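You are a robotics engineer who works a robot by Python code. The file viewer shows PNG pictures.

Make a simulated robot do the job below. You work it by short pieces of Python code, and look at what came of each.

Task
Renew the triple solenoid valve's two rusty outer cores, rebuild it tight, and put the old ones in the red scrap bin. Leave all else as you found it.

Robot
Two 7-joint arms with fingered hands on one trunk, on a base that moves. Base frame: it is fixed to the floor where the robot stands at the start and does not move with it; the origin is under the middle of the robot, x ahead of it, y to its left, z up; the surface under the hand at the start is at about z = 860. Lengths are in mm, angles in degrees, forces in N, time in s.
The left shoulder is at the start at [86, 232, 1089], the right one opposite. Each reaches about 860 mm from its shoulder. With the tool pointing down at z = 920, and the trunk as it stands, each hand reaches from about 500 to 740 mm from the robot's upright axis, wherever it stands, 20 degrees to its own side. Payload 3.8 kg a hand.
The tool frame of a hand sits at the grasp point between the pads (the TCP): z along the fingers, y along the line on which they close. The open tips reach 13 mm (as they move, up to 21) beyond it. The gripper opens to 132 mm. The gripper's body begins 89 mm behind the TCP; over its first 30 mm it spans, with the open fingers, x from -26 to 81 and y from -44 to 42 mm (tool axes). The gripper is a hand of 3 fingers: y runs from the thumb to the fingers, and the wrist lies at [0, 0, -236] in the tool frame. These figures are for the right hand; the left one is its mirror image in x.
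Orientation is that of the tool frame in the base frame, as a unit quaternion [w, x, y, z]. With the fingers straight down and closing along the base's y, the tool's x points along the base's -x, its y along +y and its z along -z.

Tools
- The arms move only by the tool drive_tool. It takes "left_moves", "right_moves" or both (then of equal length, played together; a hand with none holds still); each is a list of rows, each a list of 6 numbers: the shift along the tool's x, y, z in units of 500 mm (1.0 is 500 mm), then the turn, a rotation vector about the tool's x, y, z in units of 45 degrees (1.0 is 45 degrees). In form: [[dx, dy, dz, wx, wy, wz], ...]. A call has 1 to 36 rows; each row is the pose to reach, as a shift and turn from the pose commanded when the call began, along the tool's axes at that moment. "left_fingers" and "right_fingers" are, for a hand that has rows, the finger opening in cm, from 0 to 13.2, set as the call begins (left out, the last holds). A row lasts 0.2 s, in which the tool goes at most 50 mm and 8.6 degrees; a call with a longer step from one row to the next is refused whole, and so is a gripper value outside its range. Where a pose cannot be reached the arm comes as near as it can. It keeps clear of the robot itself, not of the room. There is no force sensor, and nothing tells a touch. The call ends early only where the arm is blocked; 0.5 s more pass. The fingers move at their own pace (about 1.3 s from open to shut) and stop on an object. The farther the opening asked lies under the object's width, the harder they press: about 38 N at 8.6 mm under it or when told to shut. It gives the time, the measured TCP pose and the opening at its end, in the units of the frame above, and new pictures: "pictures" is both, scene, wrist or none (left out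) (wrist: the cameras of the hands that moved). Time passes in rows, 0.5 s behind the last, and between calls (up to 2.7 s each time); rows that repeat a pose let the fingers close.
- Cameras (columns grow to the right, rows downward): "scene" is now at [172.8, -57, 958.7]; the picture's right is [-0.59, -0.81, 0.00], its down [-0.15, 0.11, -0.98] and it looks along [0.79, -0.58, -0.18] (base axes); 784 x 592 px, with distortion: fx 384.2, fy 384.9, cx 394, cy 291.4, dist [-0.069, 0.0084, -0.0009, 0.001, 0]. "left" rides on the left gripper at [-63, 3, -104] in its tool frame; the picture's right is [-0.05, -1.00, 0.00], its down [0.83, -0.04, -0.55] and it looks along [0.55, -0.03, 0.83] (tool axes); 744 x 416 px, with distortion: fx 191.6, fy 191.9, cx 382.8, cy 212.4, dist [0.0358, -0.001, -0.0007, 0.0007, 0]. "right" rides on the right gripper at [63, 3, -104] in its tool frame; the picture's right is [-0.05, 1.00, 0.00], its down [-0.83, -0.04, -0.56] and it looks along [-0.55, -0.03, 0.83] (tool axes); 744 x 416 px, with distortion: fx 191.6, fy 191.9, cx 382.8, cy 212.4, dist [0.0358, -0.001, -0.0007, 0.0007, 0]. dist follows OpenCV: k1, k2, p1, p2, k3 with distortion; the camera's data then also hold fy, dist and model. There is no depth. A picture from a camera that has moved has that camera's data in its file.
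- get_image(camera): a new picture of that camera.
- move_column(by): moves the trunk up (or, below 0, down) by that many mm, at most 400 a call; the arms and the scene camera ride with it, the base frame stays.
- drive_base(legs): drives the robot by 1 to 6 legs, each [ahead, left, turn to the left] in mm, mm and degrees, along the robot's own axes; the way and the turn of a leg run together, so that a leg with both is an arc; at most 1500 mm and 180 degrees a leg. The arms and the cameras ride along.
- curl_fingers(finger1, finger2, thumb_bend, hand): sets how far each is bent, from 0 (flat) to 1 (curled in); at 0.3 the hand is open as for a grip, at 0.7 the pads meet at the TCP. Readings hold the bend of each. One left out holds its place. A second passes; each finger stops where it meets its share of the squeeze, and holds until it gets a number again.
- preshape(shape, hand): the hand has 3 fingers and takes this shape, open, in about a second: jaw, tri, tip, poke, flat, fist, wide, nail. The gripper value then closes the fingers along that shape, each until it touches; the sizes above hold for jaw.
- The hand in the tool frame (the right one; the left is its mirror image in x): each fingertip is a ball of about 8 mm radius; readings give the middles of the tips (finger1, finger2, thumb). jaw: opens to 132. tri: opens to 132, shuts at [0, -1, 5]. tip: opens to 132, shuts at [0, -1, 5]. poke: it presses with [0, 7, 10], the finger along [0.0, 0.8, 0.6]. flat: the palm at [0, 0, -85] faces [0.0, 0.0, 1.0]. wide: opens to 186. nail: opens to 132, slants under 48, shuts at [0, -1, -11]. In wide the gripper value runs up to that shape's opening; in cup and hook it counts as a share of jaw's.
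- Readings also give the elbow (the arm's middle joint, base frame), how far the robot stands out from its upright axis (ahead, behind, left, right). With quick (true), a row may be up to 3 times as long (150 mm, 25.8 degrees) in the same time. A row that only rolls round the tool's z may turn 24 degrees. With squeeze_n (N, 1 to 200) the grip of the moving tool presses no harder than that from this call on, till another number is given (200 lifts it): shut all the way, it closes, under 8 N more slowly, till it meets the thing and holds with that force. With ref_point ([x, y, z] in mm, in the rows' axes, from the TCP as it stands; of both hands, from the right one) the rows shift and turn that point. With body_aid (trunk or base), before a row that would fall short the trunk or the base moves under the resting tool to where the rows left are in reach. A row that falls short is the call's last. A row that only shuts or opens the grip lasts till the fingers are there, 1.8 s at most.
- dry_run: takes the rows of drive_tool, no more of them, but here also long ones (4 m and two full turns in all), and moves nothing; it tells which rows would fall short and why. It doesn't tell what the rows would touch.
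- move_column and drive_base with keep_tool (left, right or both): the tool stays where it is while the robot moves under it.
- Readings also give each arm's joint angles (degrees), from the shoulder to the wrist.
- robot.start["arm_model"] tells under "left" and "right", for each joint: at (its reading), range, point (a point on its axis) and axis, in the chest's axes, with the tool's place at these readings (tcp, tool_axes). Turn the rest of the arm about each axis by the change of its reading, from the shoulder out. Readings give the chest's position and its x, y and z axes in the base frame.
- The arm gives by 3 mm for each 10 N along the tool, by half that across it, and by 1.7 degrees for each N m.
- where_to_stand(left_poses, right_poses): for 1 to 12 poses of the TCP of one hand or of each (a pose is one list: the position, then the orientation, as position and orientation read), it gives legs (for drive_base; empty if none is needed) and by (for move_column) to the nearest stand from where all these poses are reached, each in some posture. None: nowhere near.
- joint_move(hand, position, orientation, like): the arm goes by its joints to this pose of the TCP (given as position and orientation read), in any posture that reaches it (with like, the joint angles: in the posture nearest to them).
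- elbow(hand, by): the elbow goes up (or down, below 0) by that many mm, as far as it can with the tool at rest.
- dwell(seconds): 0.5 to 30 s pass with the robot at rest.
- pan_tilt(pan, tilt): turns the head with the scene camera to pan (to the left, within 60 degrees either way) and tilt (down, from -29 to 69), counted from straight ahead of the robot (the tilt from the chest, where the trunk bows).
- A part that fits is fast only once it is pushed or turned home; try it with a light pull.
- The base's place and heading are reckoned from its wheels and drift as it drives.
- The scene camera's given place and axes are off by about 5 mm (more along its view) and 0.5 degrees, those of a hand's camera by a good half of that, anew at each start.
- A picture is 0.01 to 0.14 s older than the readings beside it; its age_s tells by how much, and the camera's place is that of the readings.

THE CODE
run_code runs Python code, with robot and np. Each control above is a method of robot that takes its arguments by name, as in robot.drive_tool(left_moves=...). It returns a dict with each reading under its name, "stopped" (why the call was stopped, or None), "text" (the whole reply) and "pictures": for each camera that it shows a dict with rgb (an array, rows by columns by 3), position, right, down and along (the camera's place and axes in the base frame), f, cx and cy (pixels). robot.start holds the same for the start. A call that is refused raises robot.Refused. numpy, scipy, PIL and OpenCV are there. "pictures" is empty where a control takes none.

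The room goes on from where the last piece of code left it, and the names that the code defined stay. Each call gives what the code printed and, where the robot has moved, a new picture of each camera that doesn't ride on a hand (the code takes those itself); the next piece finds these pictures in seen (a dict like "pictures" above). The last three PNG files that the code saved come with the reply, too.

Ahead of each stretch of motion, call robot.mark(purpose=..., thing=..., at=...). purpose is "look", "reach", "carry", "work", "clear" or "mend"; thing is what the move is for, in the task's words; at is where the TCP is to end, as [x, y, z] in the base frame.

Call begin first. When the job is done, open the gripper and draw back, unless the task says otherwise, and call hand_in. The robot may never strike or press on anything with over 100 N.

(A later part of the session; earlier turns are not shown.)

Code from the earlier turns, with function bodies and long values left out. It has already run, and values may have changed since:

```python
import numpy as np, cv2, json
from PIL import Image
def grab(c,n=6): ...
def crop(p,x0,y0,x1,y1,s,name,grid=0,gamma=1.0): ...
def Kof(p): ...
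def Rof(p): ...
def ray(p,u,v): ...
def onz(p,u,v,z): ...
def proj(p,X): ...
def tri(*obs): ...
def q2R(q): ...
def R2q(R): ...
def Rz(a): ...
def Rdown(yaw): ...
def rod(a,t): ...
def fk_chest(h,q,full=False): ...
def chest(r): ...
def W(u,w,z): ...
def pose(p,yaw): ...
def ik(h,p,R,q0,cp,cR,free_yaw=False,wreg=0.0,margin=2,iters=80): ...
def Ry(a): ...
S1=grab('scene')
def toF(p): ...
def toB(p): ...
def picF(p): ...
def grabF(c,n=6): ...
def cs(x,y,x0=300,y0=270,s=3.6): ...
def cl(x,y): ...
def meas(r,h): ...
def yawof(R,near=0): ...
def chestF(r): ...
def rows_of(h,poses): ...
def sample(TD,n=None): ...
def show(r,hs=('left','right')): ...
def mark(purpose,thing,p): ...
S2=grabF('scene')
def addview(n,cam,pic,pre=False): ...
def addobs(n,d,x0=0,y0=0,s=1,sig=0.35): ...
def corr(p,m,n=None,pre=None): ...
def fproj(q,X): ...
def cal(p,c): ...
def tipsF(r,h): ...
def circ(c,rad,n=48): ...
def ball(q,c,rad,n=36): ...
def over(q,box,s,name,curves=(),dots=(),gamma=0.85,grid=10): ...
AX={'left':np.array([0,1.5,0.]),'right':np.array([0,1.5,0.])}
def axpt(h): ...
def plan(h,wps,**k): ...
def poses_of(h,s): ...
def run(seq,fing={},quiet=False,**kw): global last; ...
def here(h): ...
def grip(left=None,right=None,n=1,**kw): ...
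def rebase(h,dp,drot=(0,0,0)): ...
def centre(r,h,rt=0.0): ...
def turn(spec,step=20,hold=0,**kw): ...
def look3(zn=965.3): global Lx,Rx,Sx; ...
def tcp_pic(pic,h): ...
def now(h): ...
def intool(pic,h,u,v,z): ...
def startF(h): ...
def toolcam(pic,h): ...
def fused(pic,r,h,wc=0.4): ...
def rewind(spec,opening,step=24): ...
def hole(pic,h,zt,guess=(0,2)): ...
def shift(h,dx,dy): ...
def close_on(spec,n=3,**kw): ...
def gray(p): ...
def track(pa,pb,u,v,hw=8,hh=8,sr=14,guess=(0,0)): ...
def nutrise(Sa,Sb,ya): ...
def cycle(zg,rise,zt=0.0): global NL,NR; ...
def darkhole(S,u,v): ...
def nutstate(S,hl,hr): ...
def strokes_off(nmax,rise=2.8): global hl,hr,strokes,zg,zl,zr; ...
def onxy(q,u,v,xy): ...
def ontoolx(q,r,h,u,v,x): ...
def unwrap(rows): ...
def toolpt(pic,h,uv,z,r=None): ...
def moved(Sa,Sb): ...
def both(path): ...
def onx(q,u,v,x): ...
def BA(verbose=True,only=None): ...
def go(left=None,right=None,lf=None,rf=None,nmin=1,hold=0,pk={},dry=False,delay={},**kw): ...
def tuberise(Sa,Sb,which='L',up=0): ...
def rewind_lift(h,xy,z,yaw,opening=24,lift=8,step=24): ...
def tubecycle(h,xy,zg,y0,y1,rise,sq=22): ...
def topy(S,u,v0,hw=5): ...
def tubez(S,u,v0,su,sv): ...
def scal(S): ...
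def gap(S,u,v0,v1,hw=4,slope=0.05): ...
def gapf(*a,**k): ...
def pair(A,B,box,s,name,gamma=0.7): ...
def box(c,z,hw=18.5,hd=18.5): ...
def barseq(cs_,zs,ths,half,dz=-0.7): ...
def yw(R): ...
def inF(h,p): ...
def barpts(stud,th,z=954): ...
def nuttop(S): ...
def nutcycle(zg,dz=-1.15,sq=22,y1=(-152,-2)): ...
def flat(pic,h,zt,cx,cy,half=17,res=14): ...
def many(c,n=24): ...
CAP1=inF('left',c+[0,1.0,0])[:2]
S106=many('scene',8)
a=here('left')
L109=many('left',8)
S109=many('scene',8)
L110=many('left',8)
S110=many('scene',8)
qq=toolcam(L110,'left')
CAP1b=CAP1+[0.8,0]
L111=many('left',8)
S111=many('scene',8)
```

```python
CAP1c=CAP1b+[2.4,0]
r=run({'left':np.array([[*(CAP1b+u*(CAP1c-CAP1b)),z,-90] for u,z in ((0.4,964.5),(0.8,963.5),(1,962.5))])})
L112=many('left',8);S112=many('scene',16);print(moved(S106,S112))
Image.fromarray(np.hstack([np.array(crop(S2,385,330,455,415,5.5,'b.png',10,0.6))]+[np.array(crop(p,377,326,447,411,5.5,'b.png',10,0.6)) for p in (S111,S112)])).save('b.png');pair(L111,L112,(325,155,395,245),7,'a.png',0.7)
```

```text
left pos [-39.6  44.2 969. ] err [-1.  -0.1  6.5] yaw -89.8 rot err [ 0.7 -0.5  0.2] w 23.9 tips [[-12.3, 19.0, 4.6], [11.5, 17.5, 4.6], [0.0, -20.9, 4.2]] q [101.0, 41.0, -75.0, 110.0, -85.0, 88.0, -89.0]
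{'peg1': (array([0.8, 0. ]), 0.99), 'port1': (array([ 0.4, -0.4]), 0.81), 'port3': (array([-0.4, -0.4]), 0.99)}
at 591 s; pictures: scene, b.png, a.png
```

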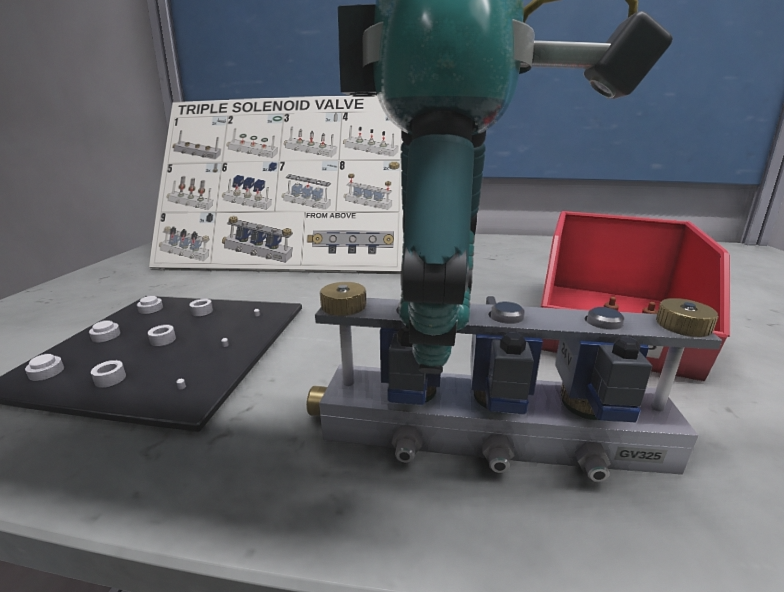

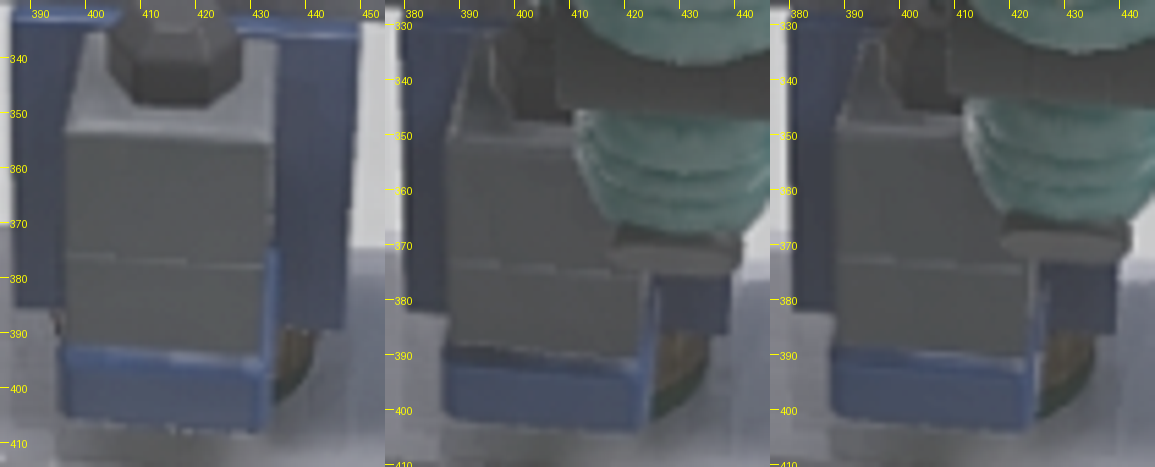

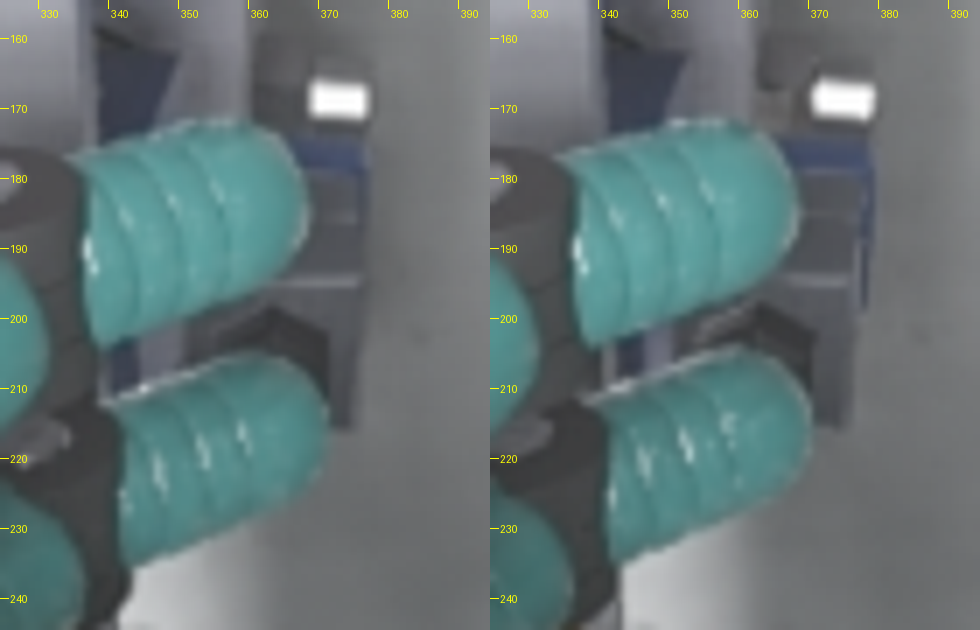

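```python
AX['left']=np.array([-12,20.3,0.]);a=here('left')
CAP3=np.array([-23.4,-58.9])
mark('reach','right plug',[CAP3[0]-20.3,CAP3[1]+12,976])
r=go(left=[(a[0],a[1],982,-90,12),(*CAP3,982,-90),(*CAP3,977,-90,8)],pk=dict(blend=6))
L113=many('left',8);S113=many('scene',16);print(moved(S106,S113))
qq=toolcam(L113,'left')
over(qq,(320,140,450,260),7,'a.png',[circ((-12,19,5),7.5),circ((-12,18,977-1-957.5),6)])
pair(S2,S113,(375,320,545,420),3.5,'b.png',0.6)
```

```text
left pos [-44.  -45.1 975.6] err [-0.3  1.8 -1.4] yaw -89.8 rot err [0.2 0.  0.2] w 24.0 tips [[-12.3, 19.0, 4.6], [13.0, 20.2, 6.1], [0.0, -20.9, 4.2]] q [106.0, 26.0, -75.0, 96.0, -84.0, 89.0, -87.0]
{'peg1': (array([0., 0.]), 1.0), 'port1': (array([ 0.2, -0.2]), 0.71), 'port3': (array([0.2, 0. ]), 0.86)}
a.png origin 320 140 scale 7
at 593 s; pictures: scene, a.png, b.png
```

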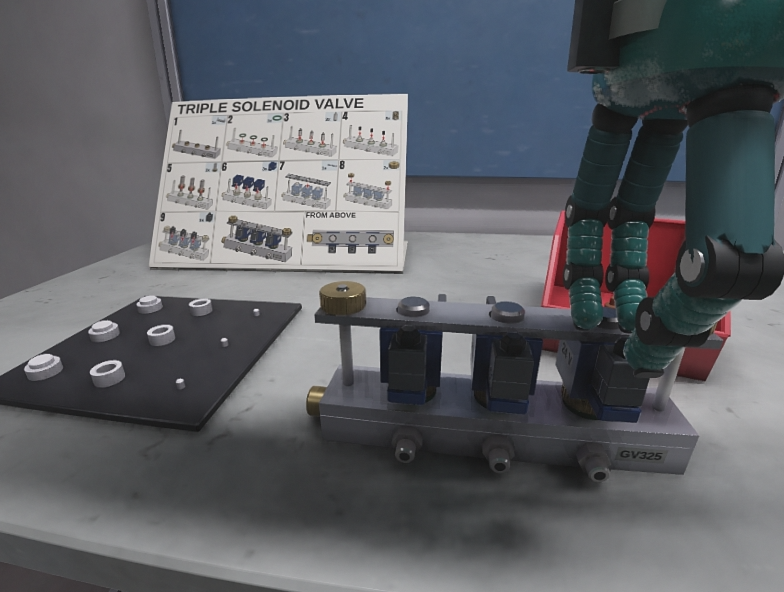

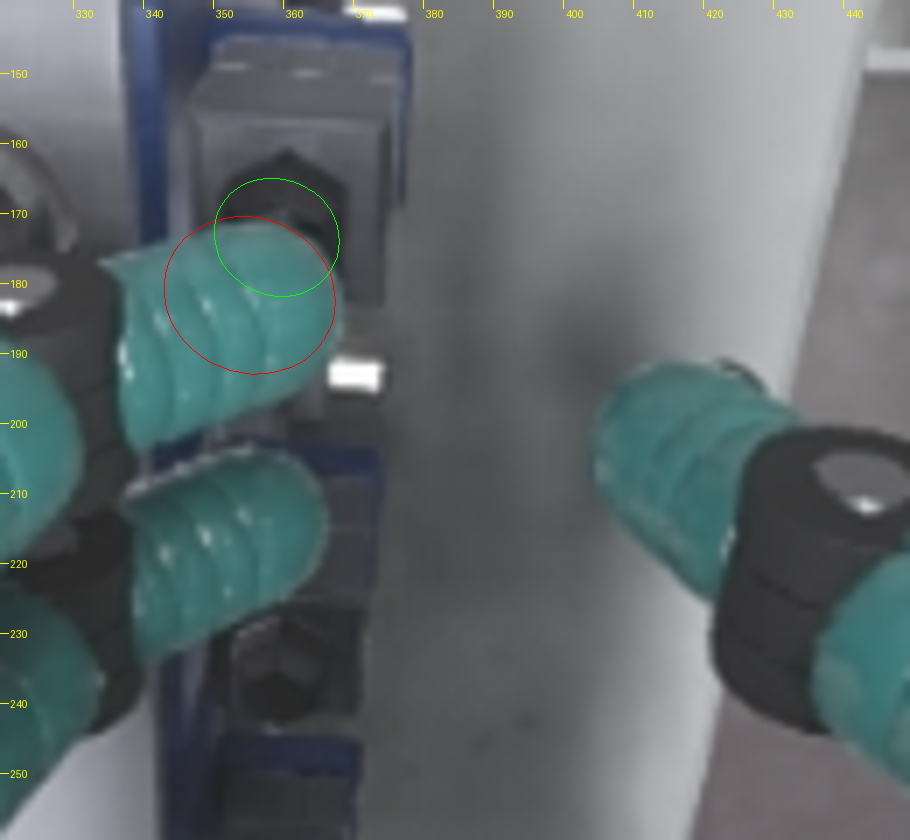

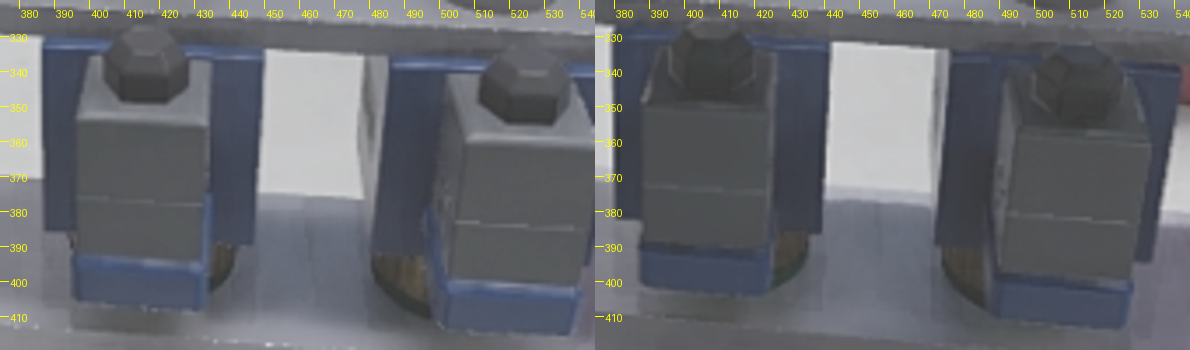

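```python
C3p=CAP3+[-0.7,-0.2]
mark('work','press the right plug home',[C3p[0]-18,C3p[1]+12,962.5])
r=run({'left':np.array([[C3p[0]+dx,C3p[1],z,-90] for dx,z in ((0,975.5),(0,973),(0,970.5),(0.4,968.2),(1.0,966),(1.7,964),(2.1,962.5))])})
L114=many('left',8);S114=many('scene',16);print(moved(S106,S114))
Image.fromarray(np.hstack([np.array(crop(S2,592,340,672,430,5,'b.png',10,0.6))]+[np.array(crop(p,584,340,664,430,5,'b.png',10,0.6)) for p in (S113,S114)])).save('b.png');pair(L113,L114,(325,135,395,215),7,'a.png',0.7)
```

```text
left pos [-44.4 -45.5 966.9] err [-2.1  1.6  4.4] yaw -89.7 rot err [-0.2 -0.5  0.3] w 24.5 tips [[-11.8, 17.1, 2.9], [13.0, 20.2, 6.1], [0.0, -20.9, 4.2]] q [105.0, 26.0, -75.0, 96.0, -86.0, 88.0, -87.0]
{'peg1': (array([0.8, 0. ]), 1.0), 'port1': (array([ 0.8, -0.4]), 0.73), 'port3': (array([ 0.4, -0.2]), 0.86)}
at 595 s; pictures: scene, b.png, a.png
```

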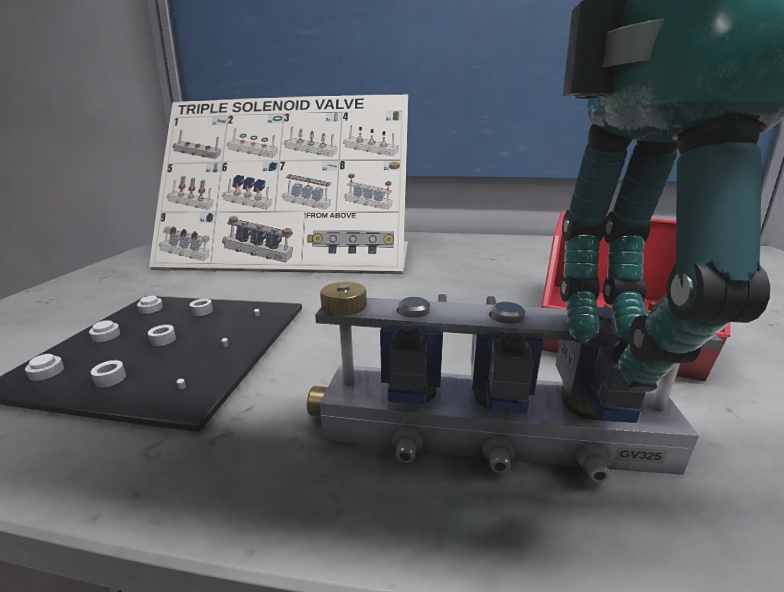

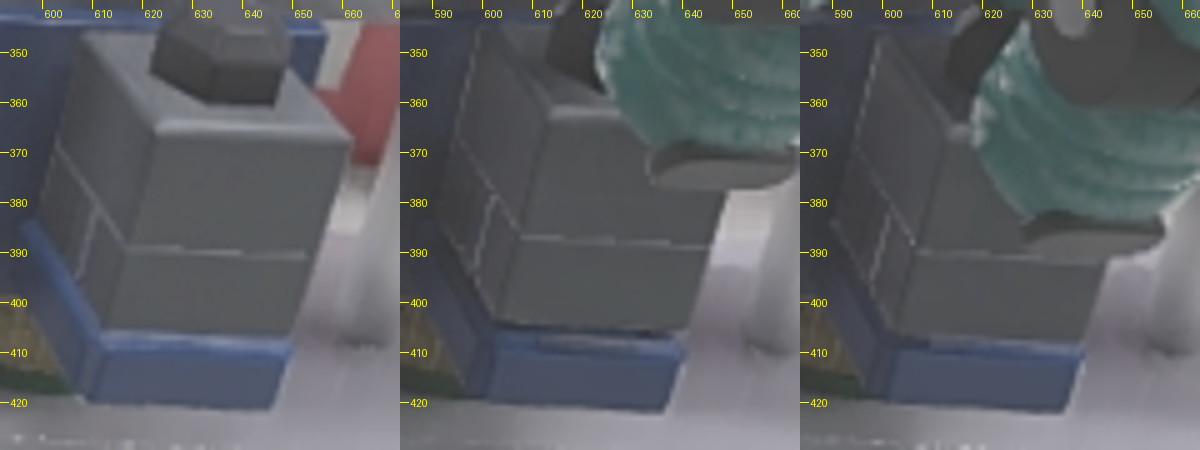

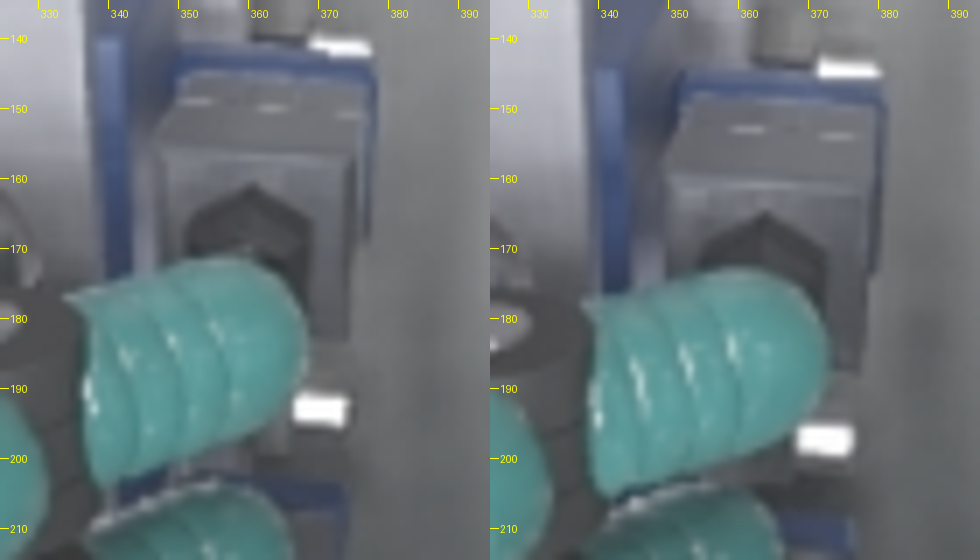

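```python
AX['left']=np.zeros(3);a=here('left')
mark('clear','the rebuilt valve',[-70,190,1060])
r=run({'left':np.array([[a[0],a[1],z,-90] for z in (968,980)])},quiet=True)
r=go(left=[(a[0],a[1],1030,-90),(-70,190,1060,-90)],lf=80)
S115=many('scene',24);L115=many('left',12);R115=many('right',12)
crop(S2,310,265,750,495,2.8,'a.png',20,0.7);crop(S115,303,265,743,495,2.8,'b.png',20,0.7);crop(L115,120,0,640,330,2.2,'c.png',40,0.8)
```

```text
left pos [ -69.9  192.6 1059.4] err [ 0.1  2.6 -0.6] yaw -89.9 rot err [0.1 0.2 0.1] w 78.4 tips [[-12.0, 47.9, 4.7], [11.7, 47.1, 5.6], [-0.5, -49.6, 4.1]] q [100.0, 70.0, -63.0, 125.0, -71.0, 95.0, -100.0]
at 598 s; pictures: scene, a.png, b.png, c.png
```

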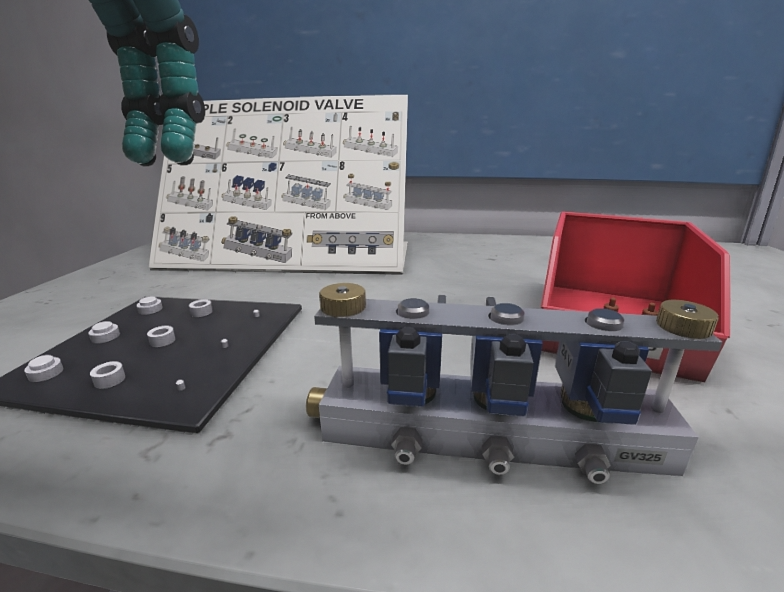

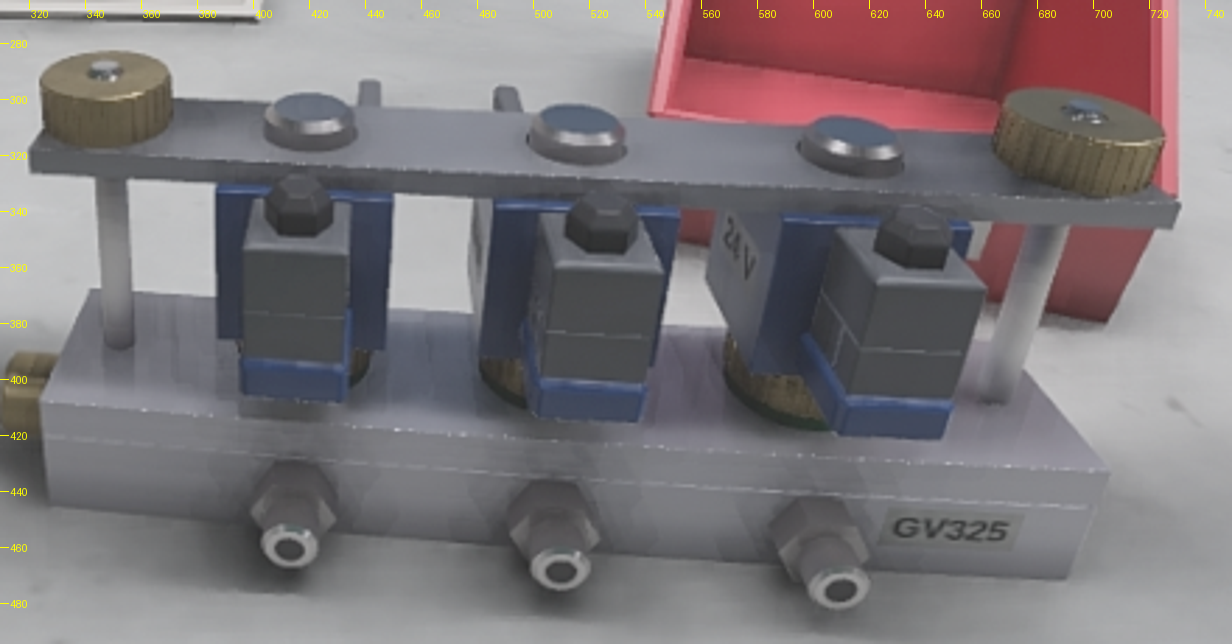

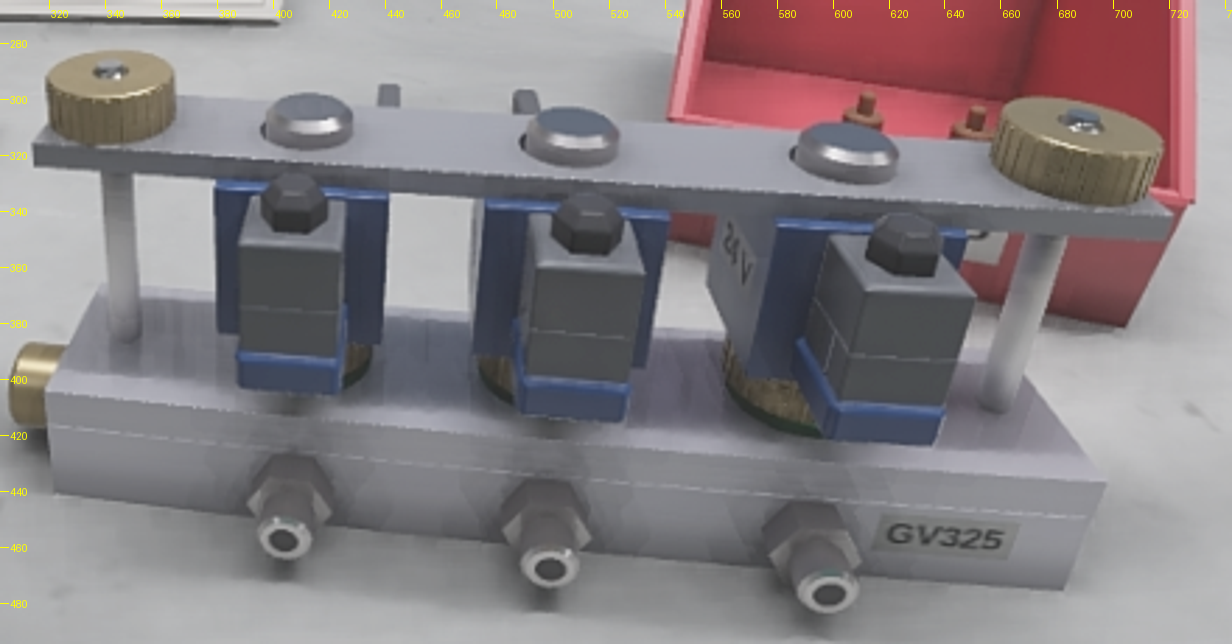

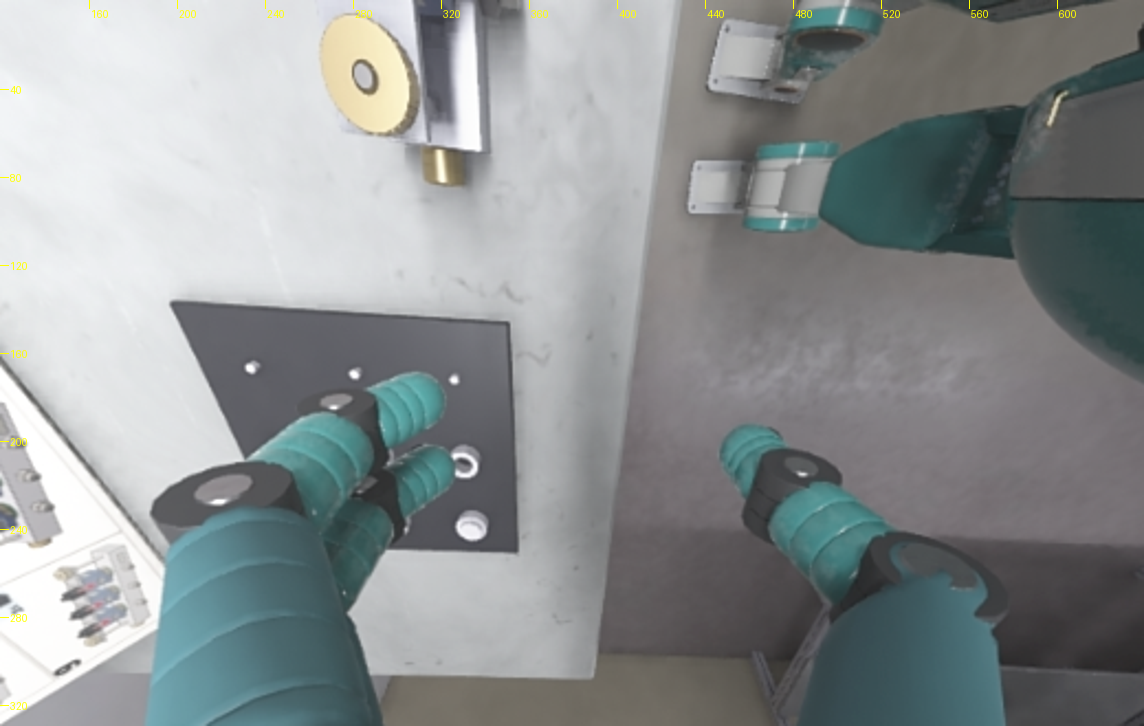

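```python
a=[np.array(crop(S2,317,276,377,326,9,'a.png',10,0.7)),np.array(crop(S115,311,276,371,326,9,'a.png',10,0.7))]
b=[np.array(crop(S2,662,291,730,341,9*60/68,'a.png',10,0.7)),np.array(crop(S115,654,294,722,344,9*60/68,'a.png',10,0.7))]
w=min(np.hstack(a).shape[1],np.hstack(b).shape[1])
Image.fromarray(np.vstack([np.hstack(a)[:,:w],np.hstack(b)[:,:w]])).save('a.png')
# plug offset relative to its own socket, now against the start
for nm,(up,vp,us,vs) in dict(left=(414,360,414,403),mid=(522,366,519,410),right=(638,374,628,416)).items():
    dp=track(S2,S115,up,vp,22,22);ds=track(S2,S115,us,vs+2,22,5);print(nm,dp,ds,dp[0]-ds[0])
print('left nut',track(S2,S115,347,288,8,3),track(S2,S115,347,300,24,17),'right nut',track(S2,S115,696,303,8,3),track(S2,S115,695,316,30,19))
crop(R115,0,0,744,416,1.6,'b.png',50,0.8);crop(S1,0,0,784,592,1.2,'c.png',50,0.9)
```

```text
left (array([-8.8, -1.4]), 0.97) (array([-8.2, -2.2]), 0.87) [-0.6  0.8]
mid (array([-12.4,   0.2]), 0.95) (array([-12.4,  -0.2]), 0.85) [0.  0.4]
right (array([-10.4,   2.6]), 0.95) (array([-10. ,   1.8]), 0.96) [-0.4  0.8]
left nut (array([-5.2, -0.8]), 0.77) (array([-5.4, -0.6]), 0.91) right nut (array([-7.8,  3. ]), 0.61) (array([14. , 10.2]), 0.53)
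at 598 s; pictures: a.png, b.png, c.png
```

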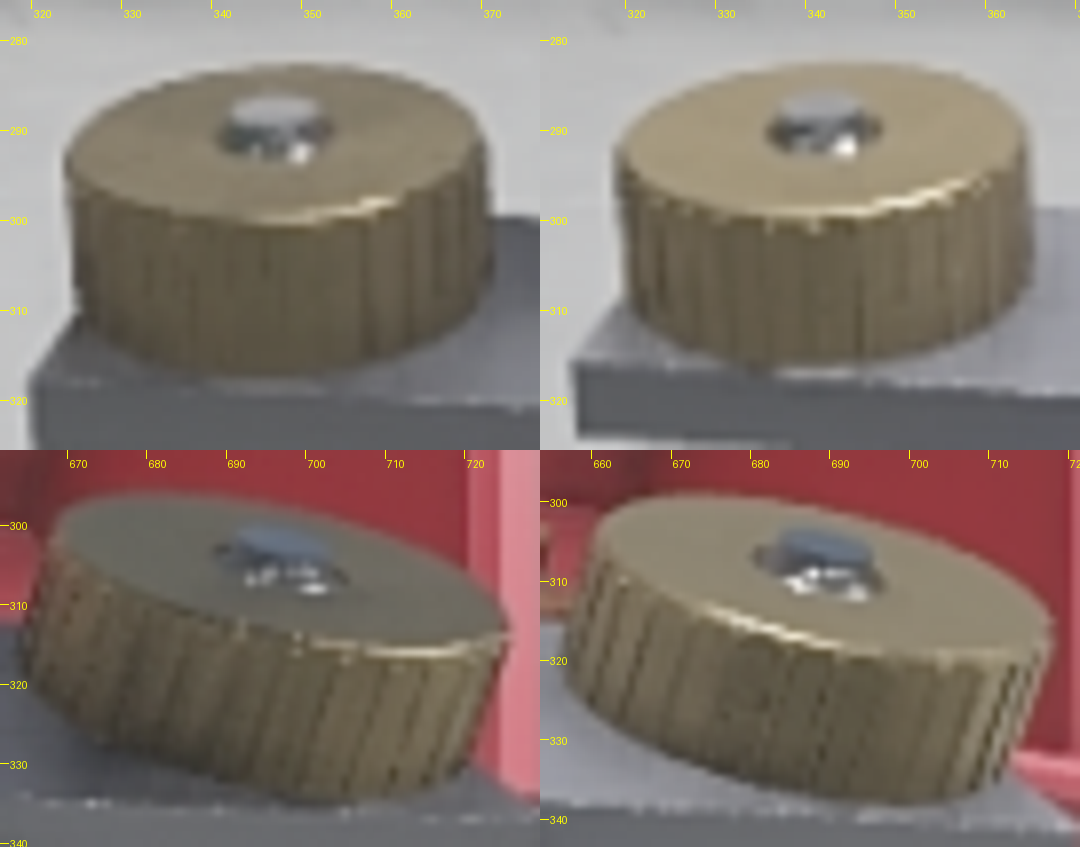

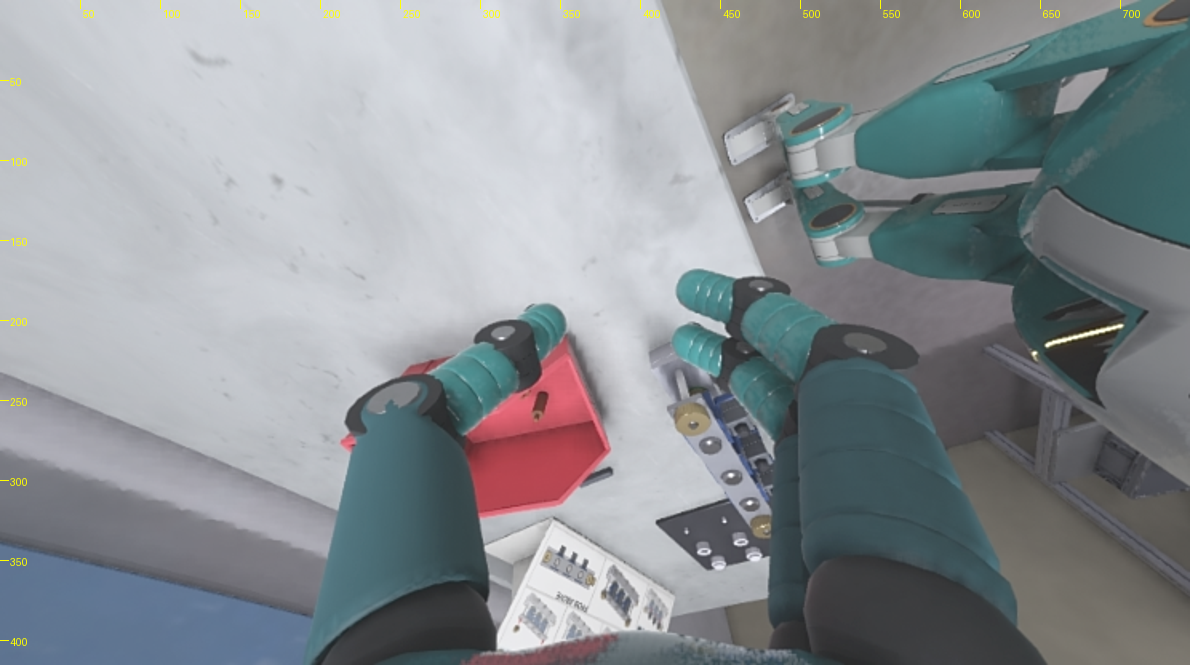

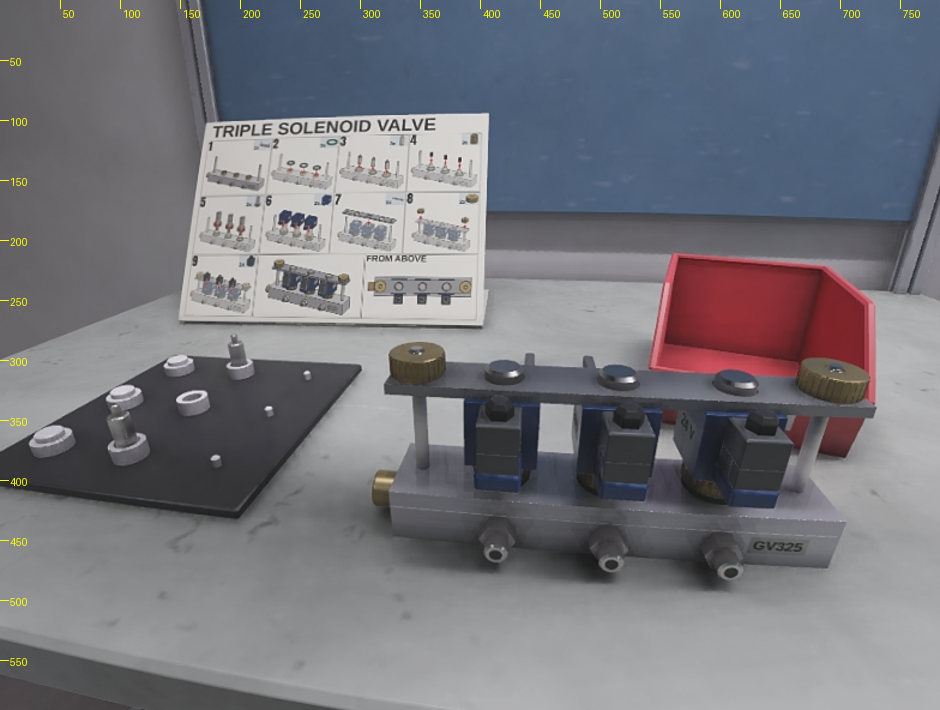

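Request:
hand_in()

```text
Handed in.
```

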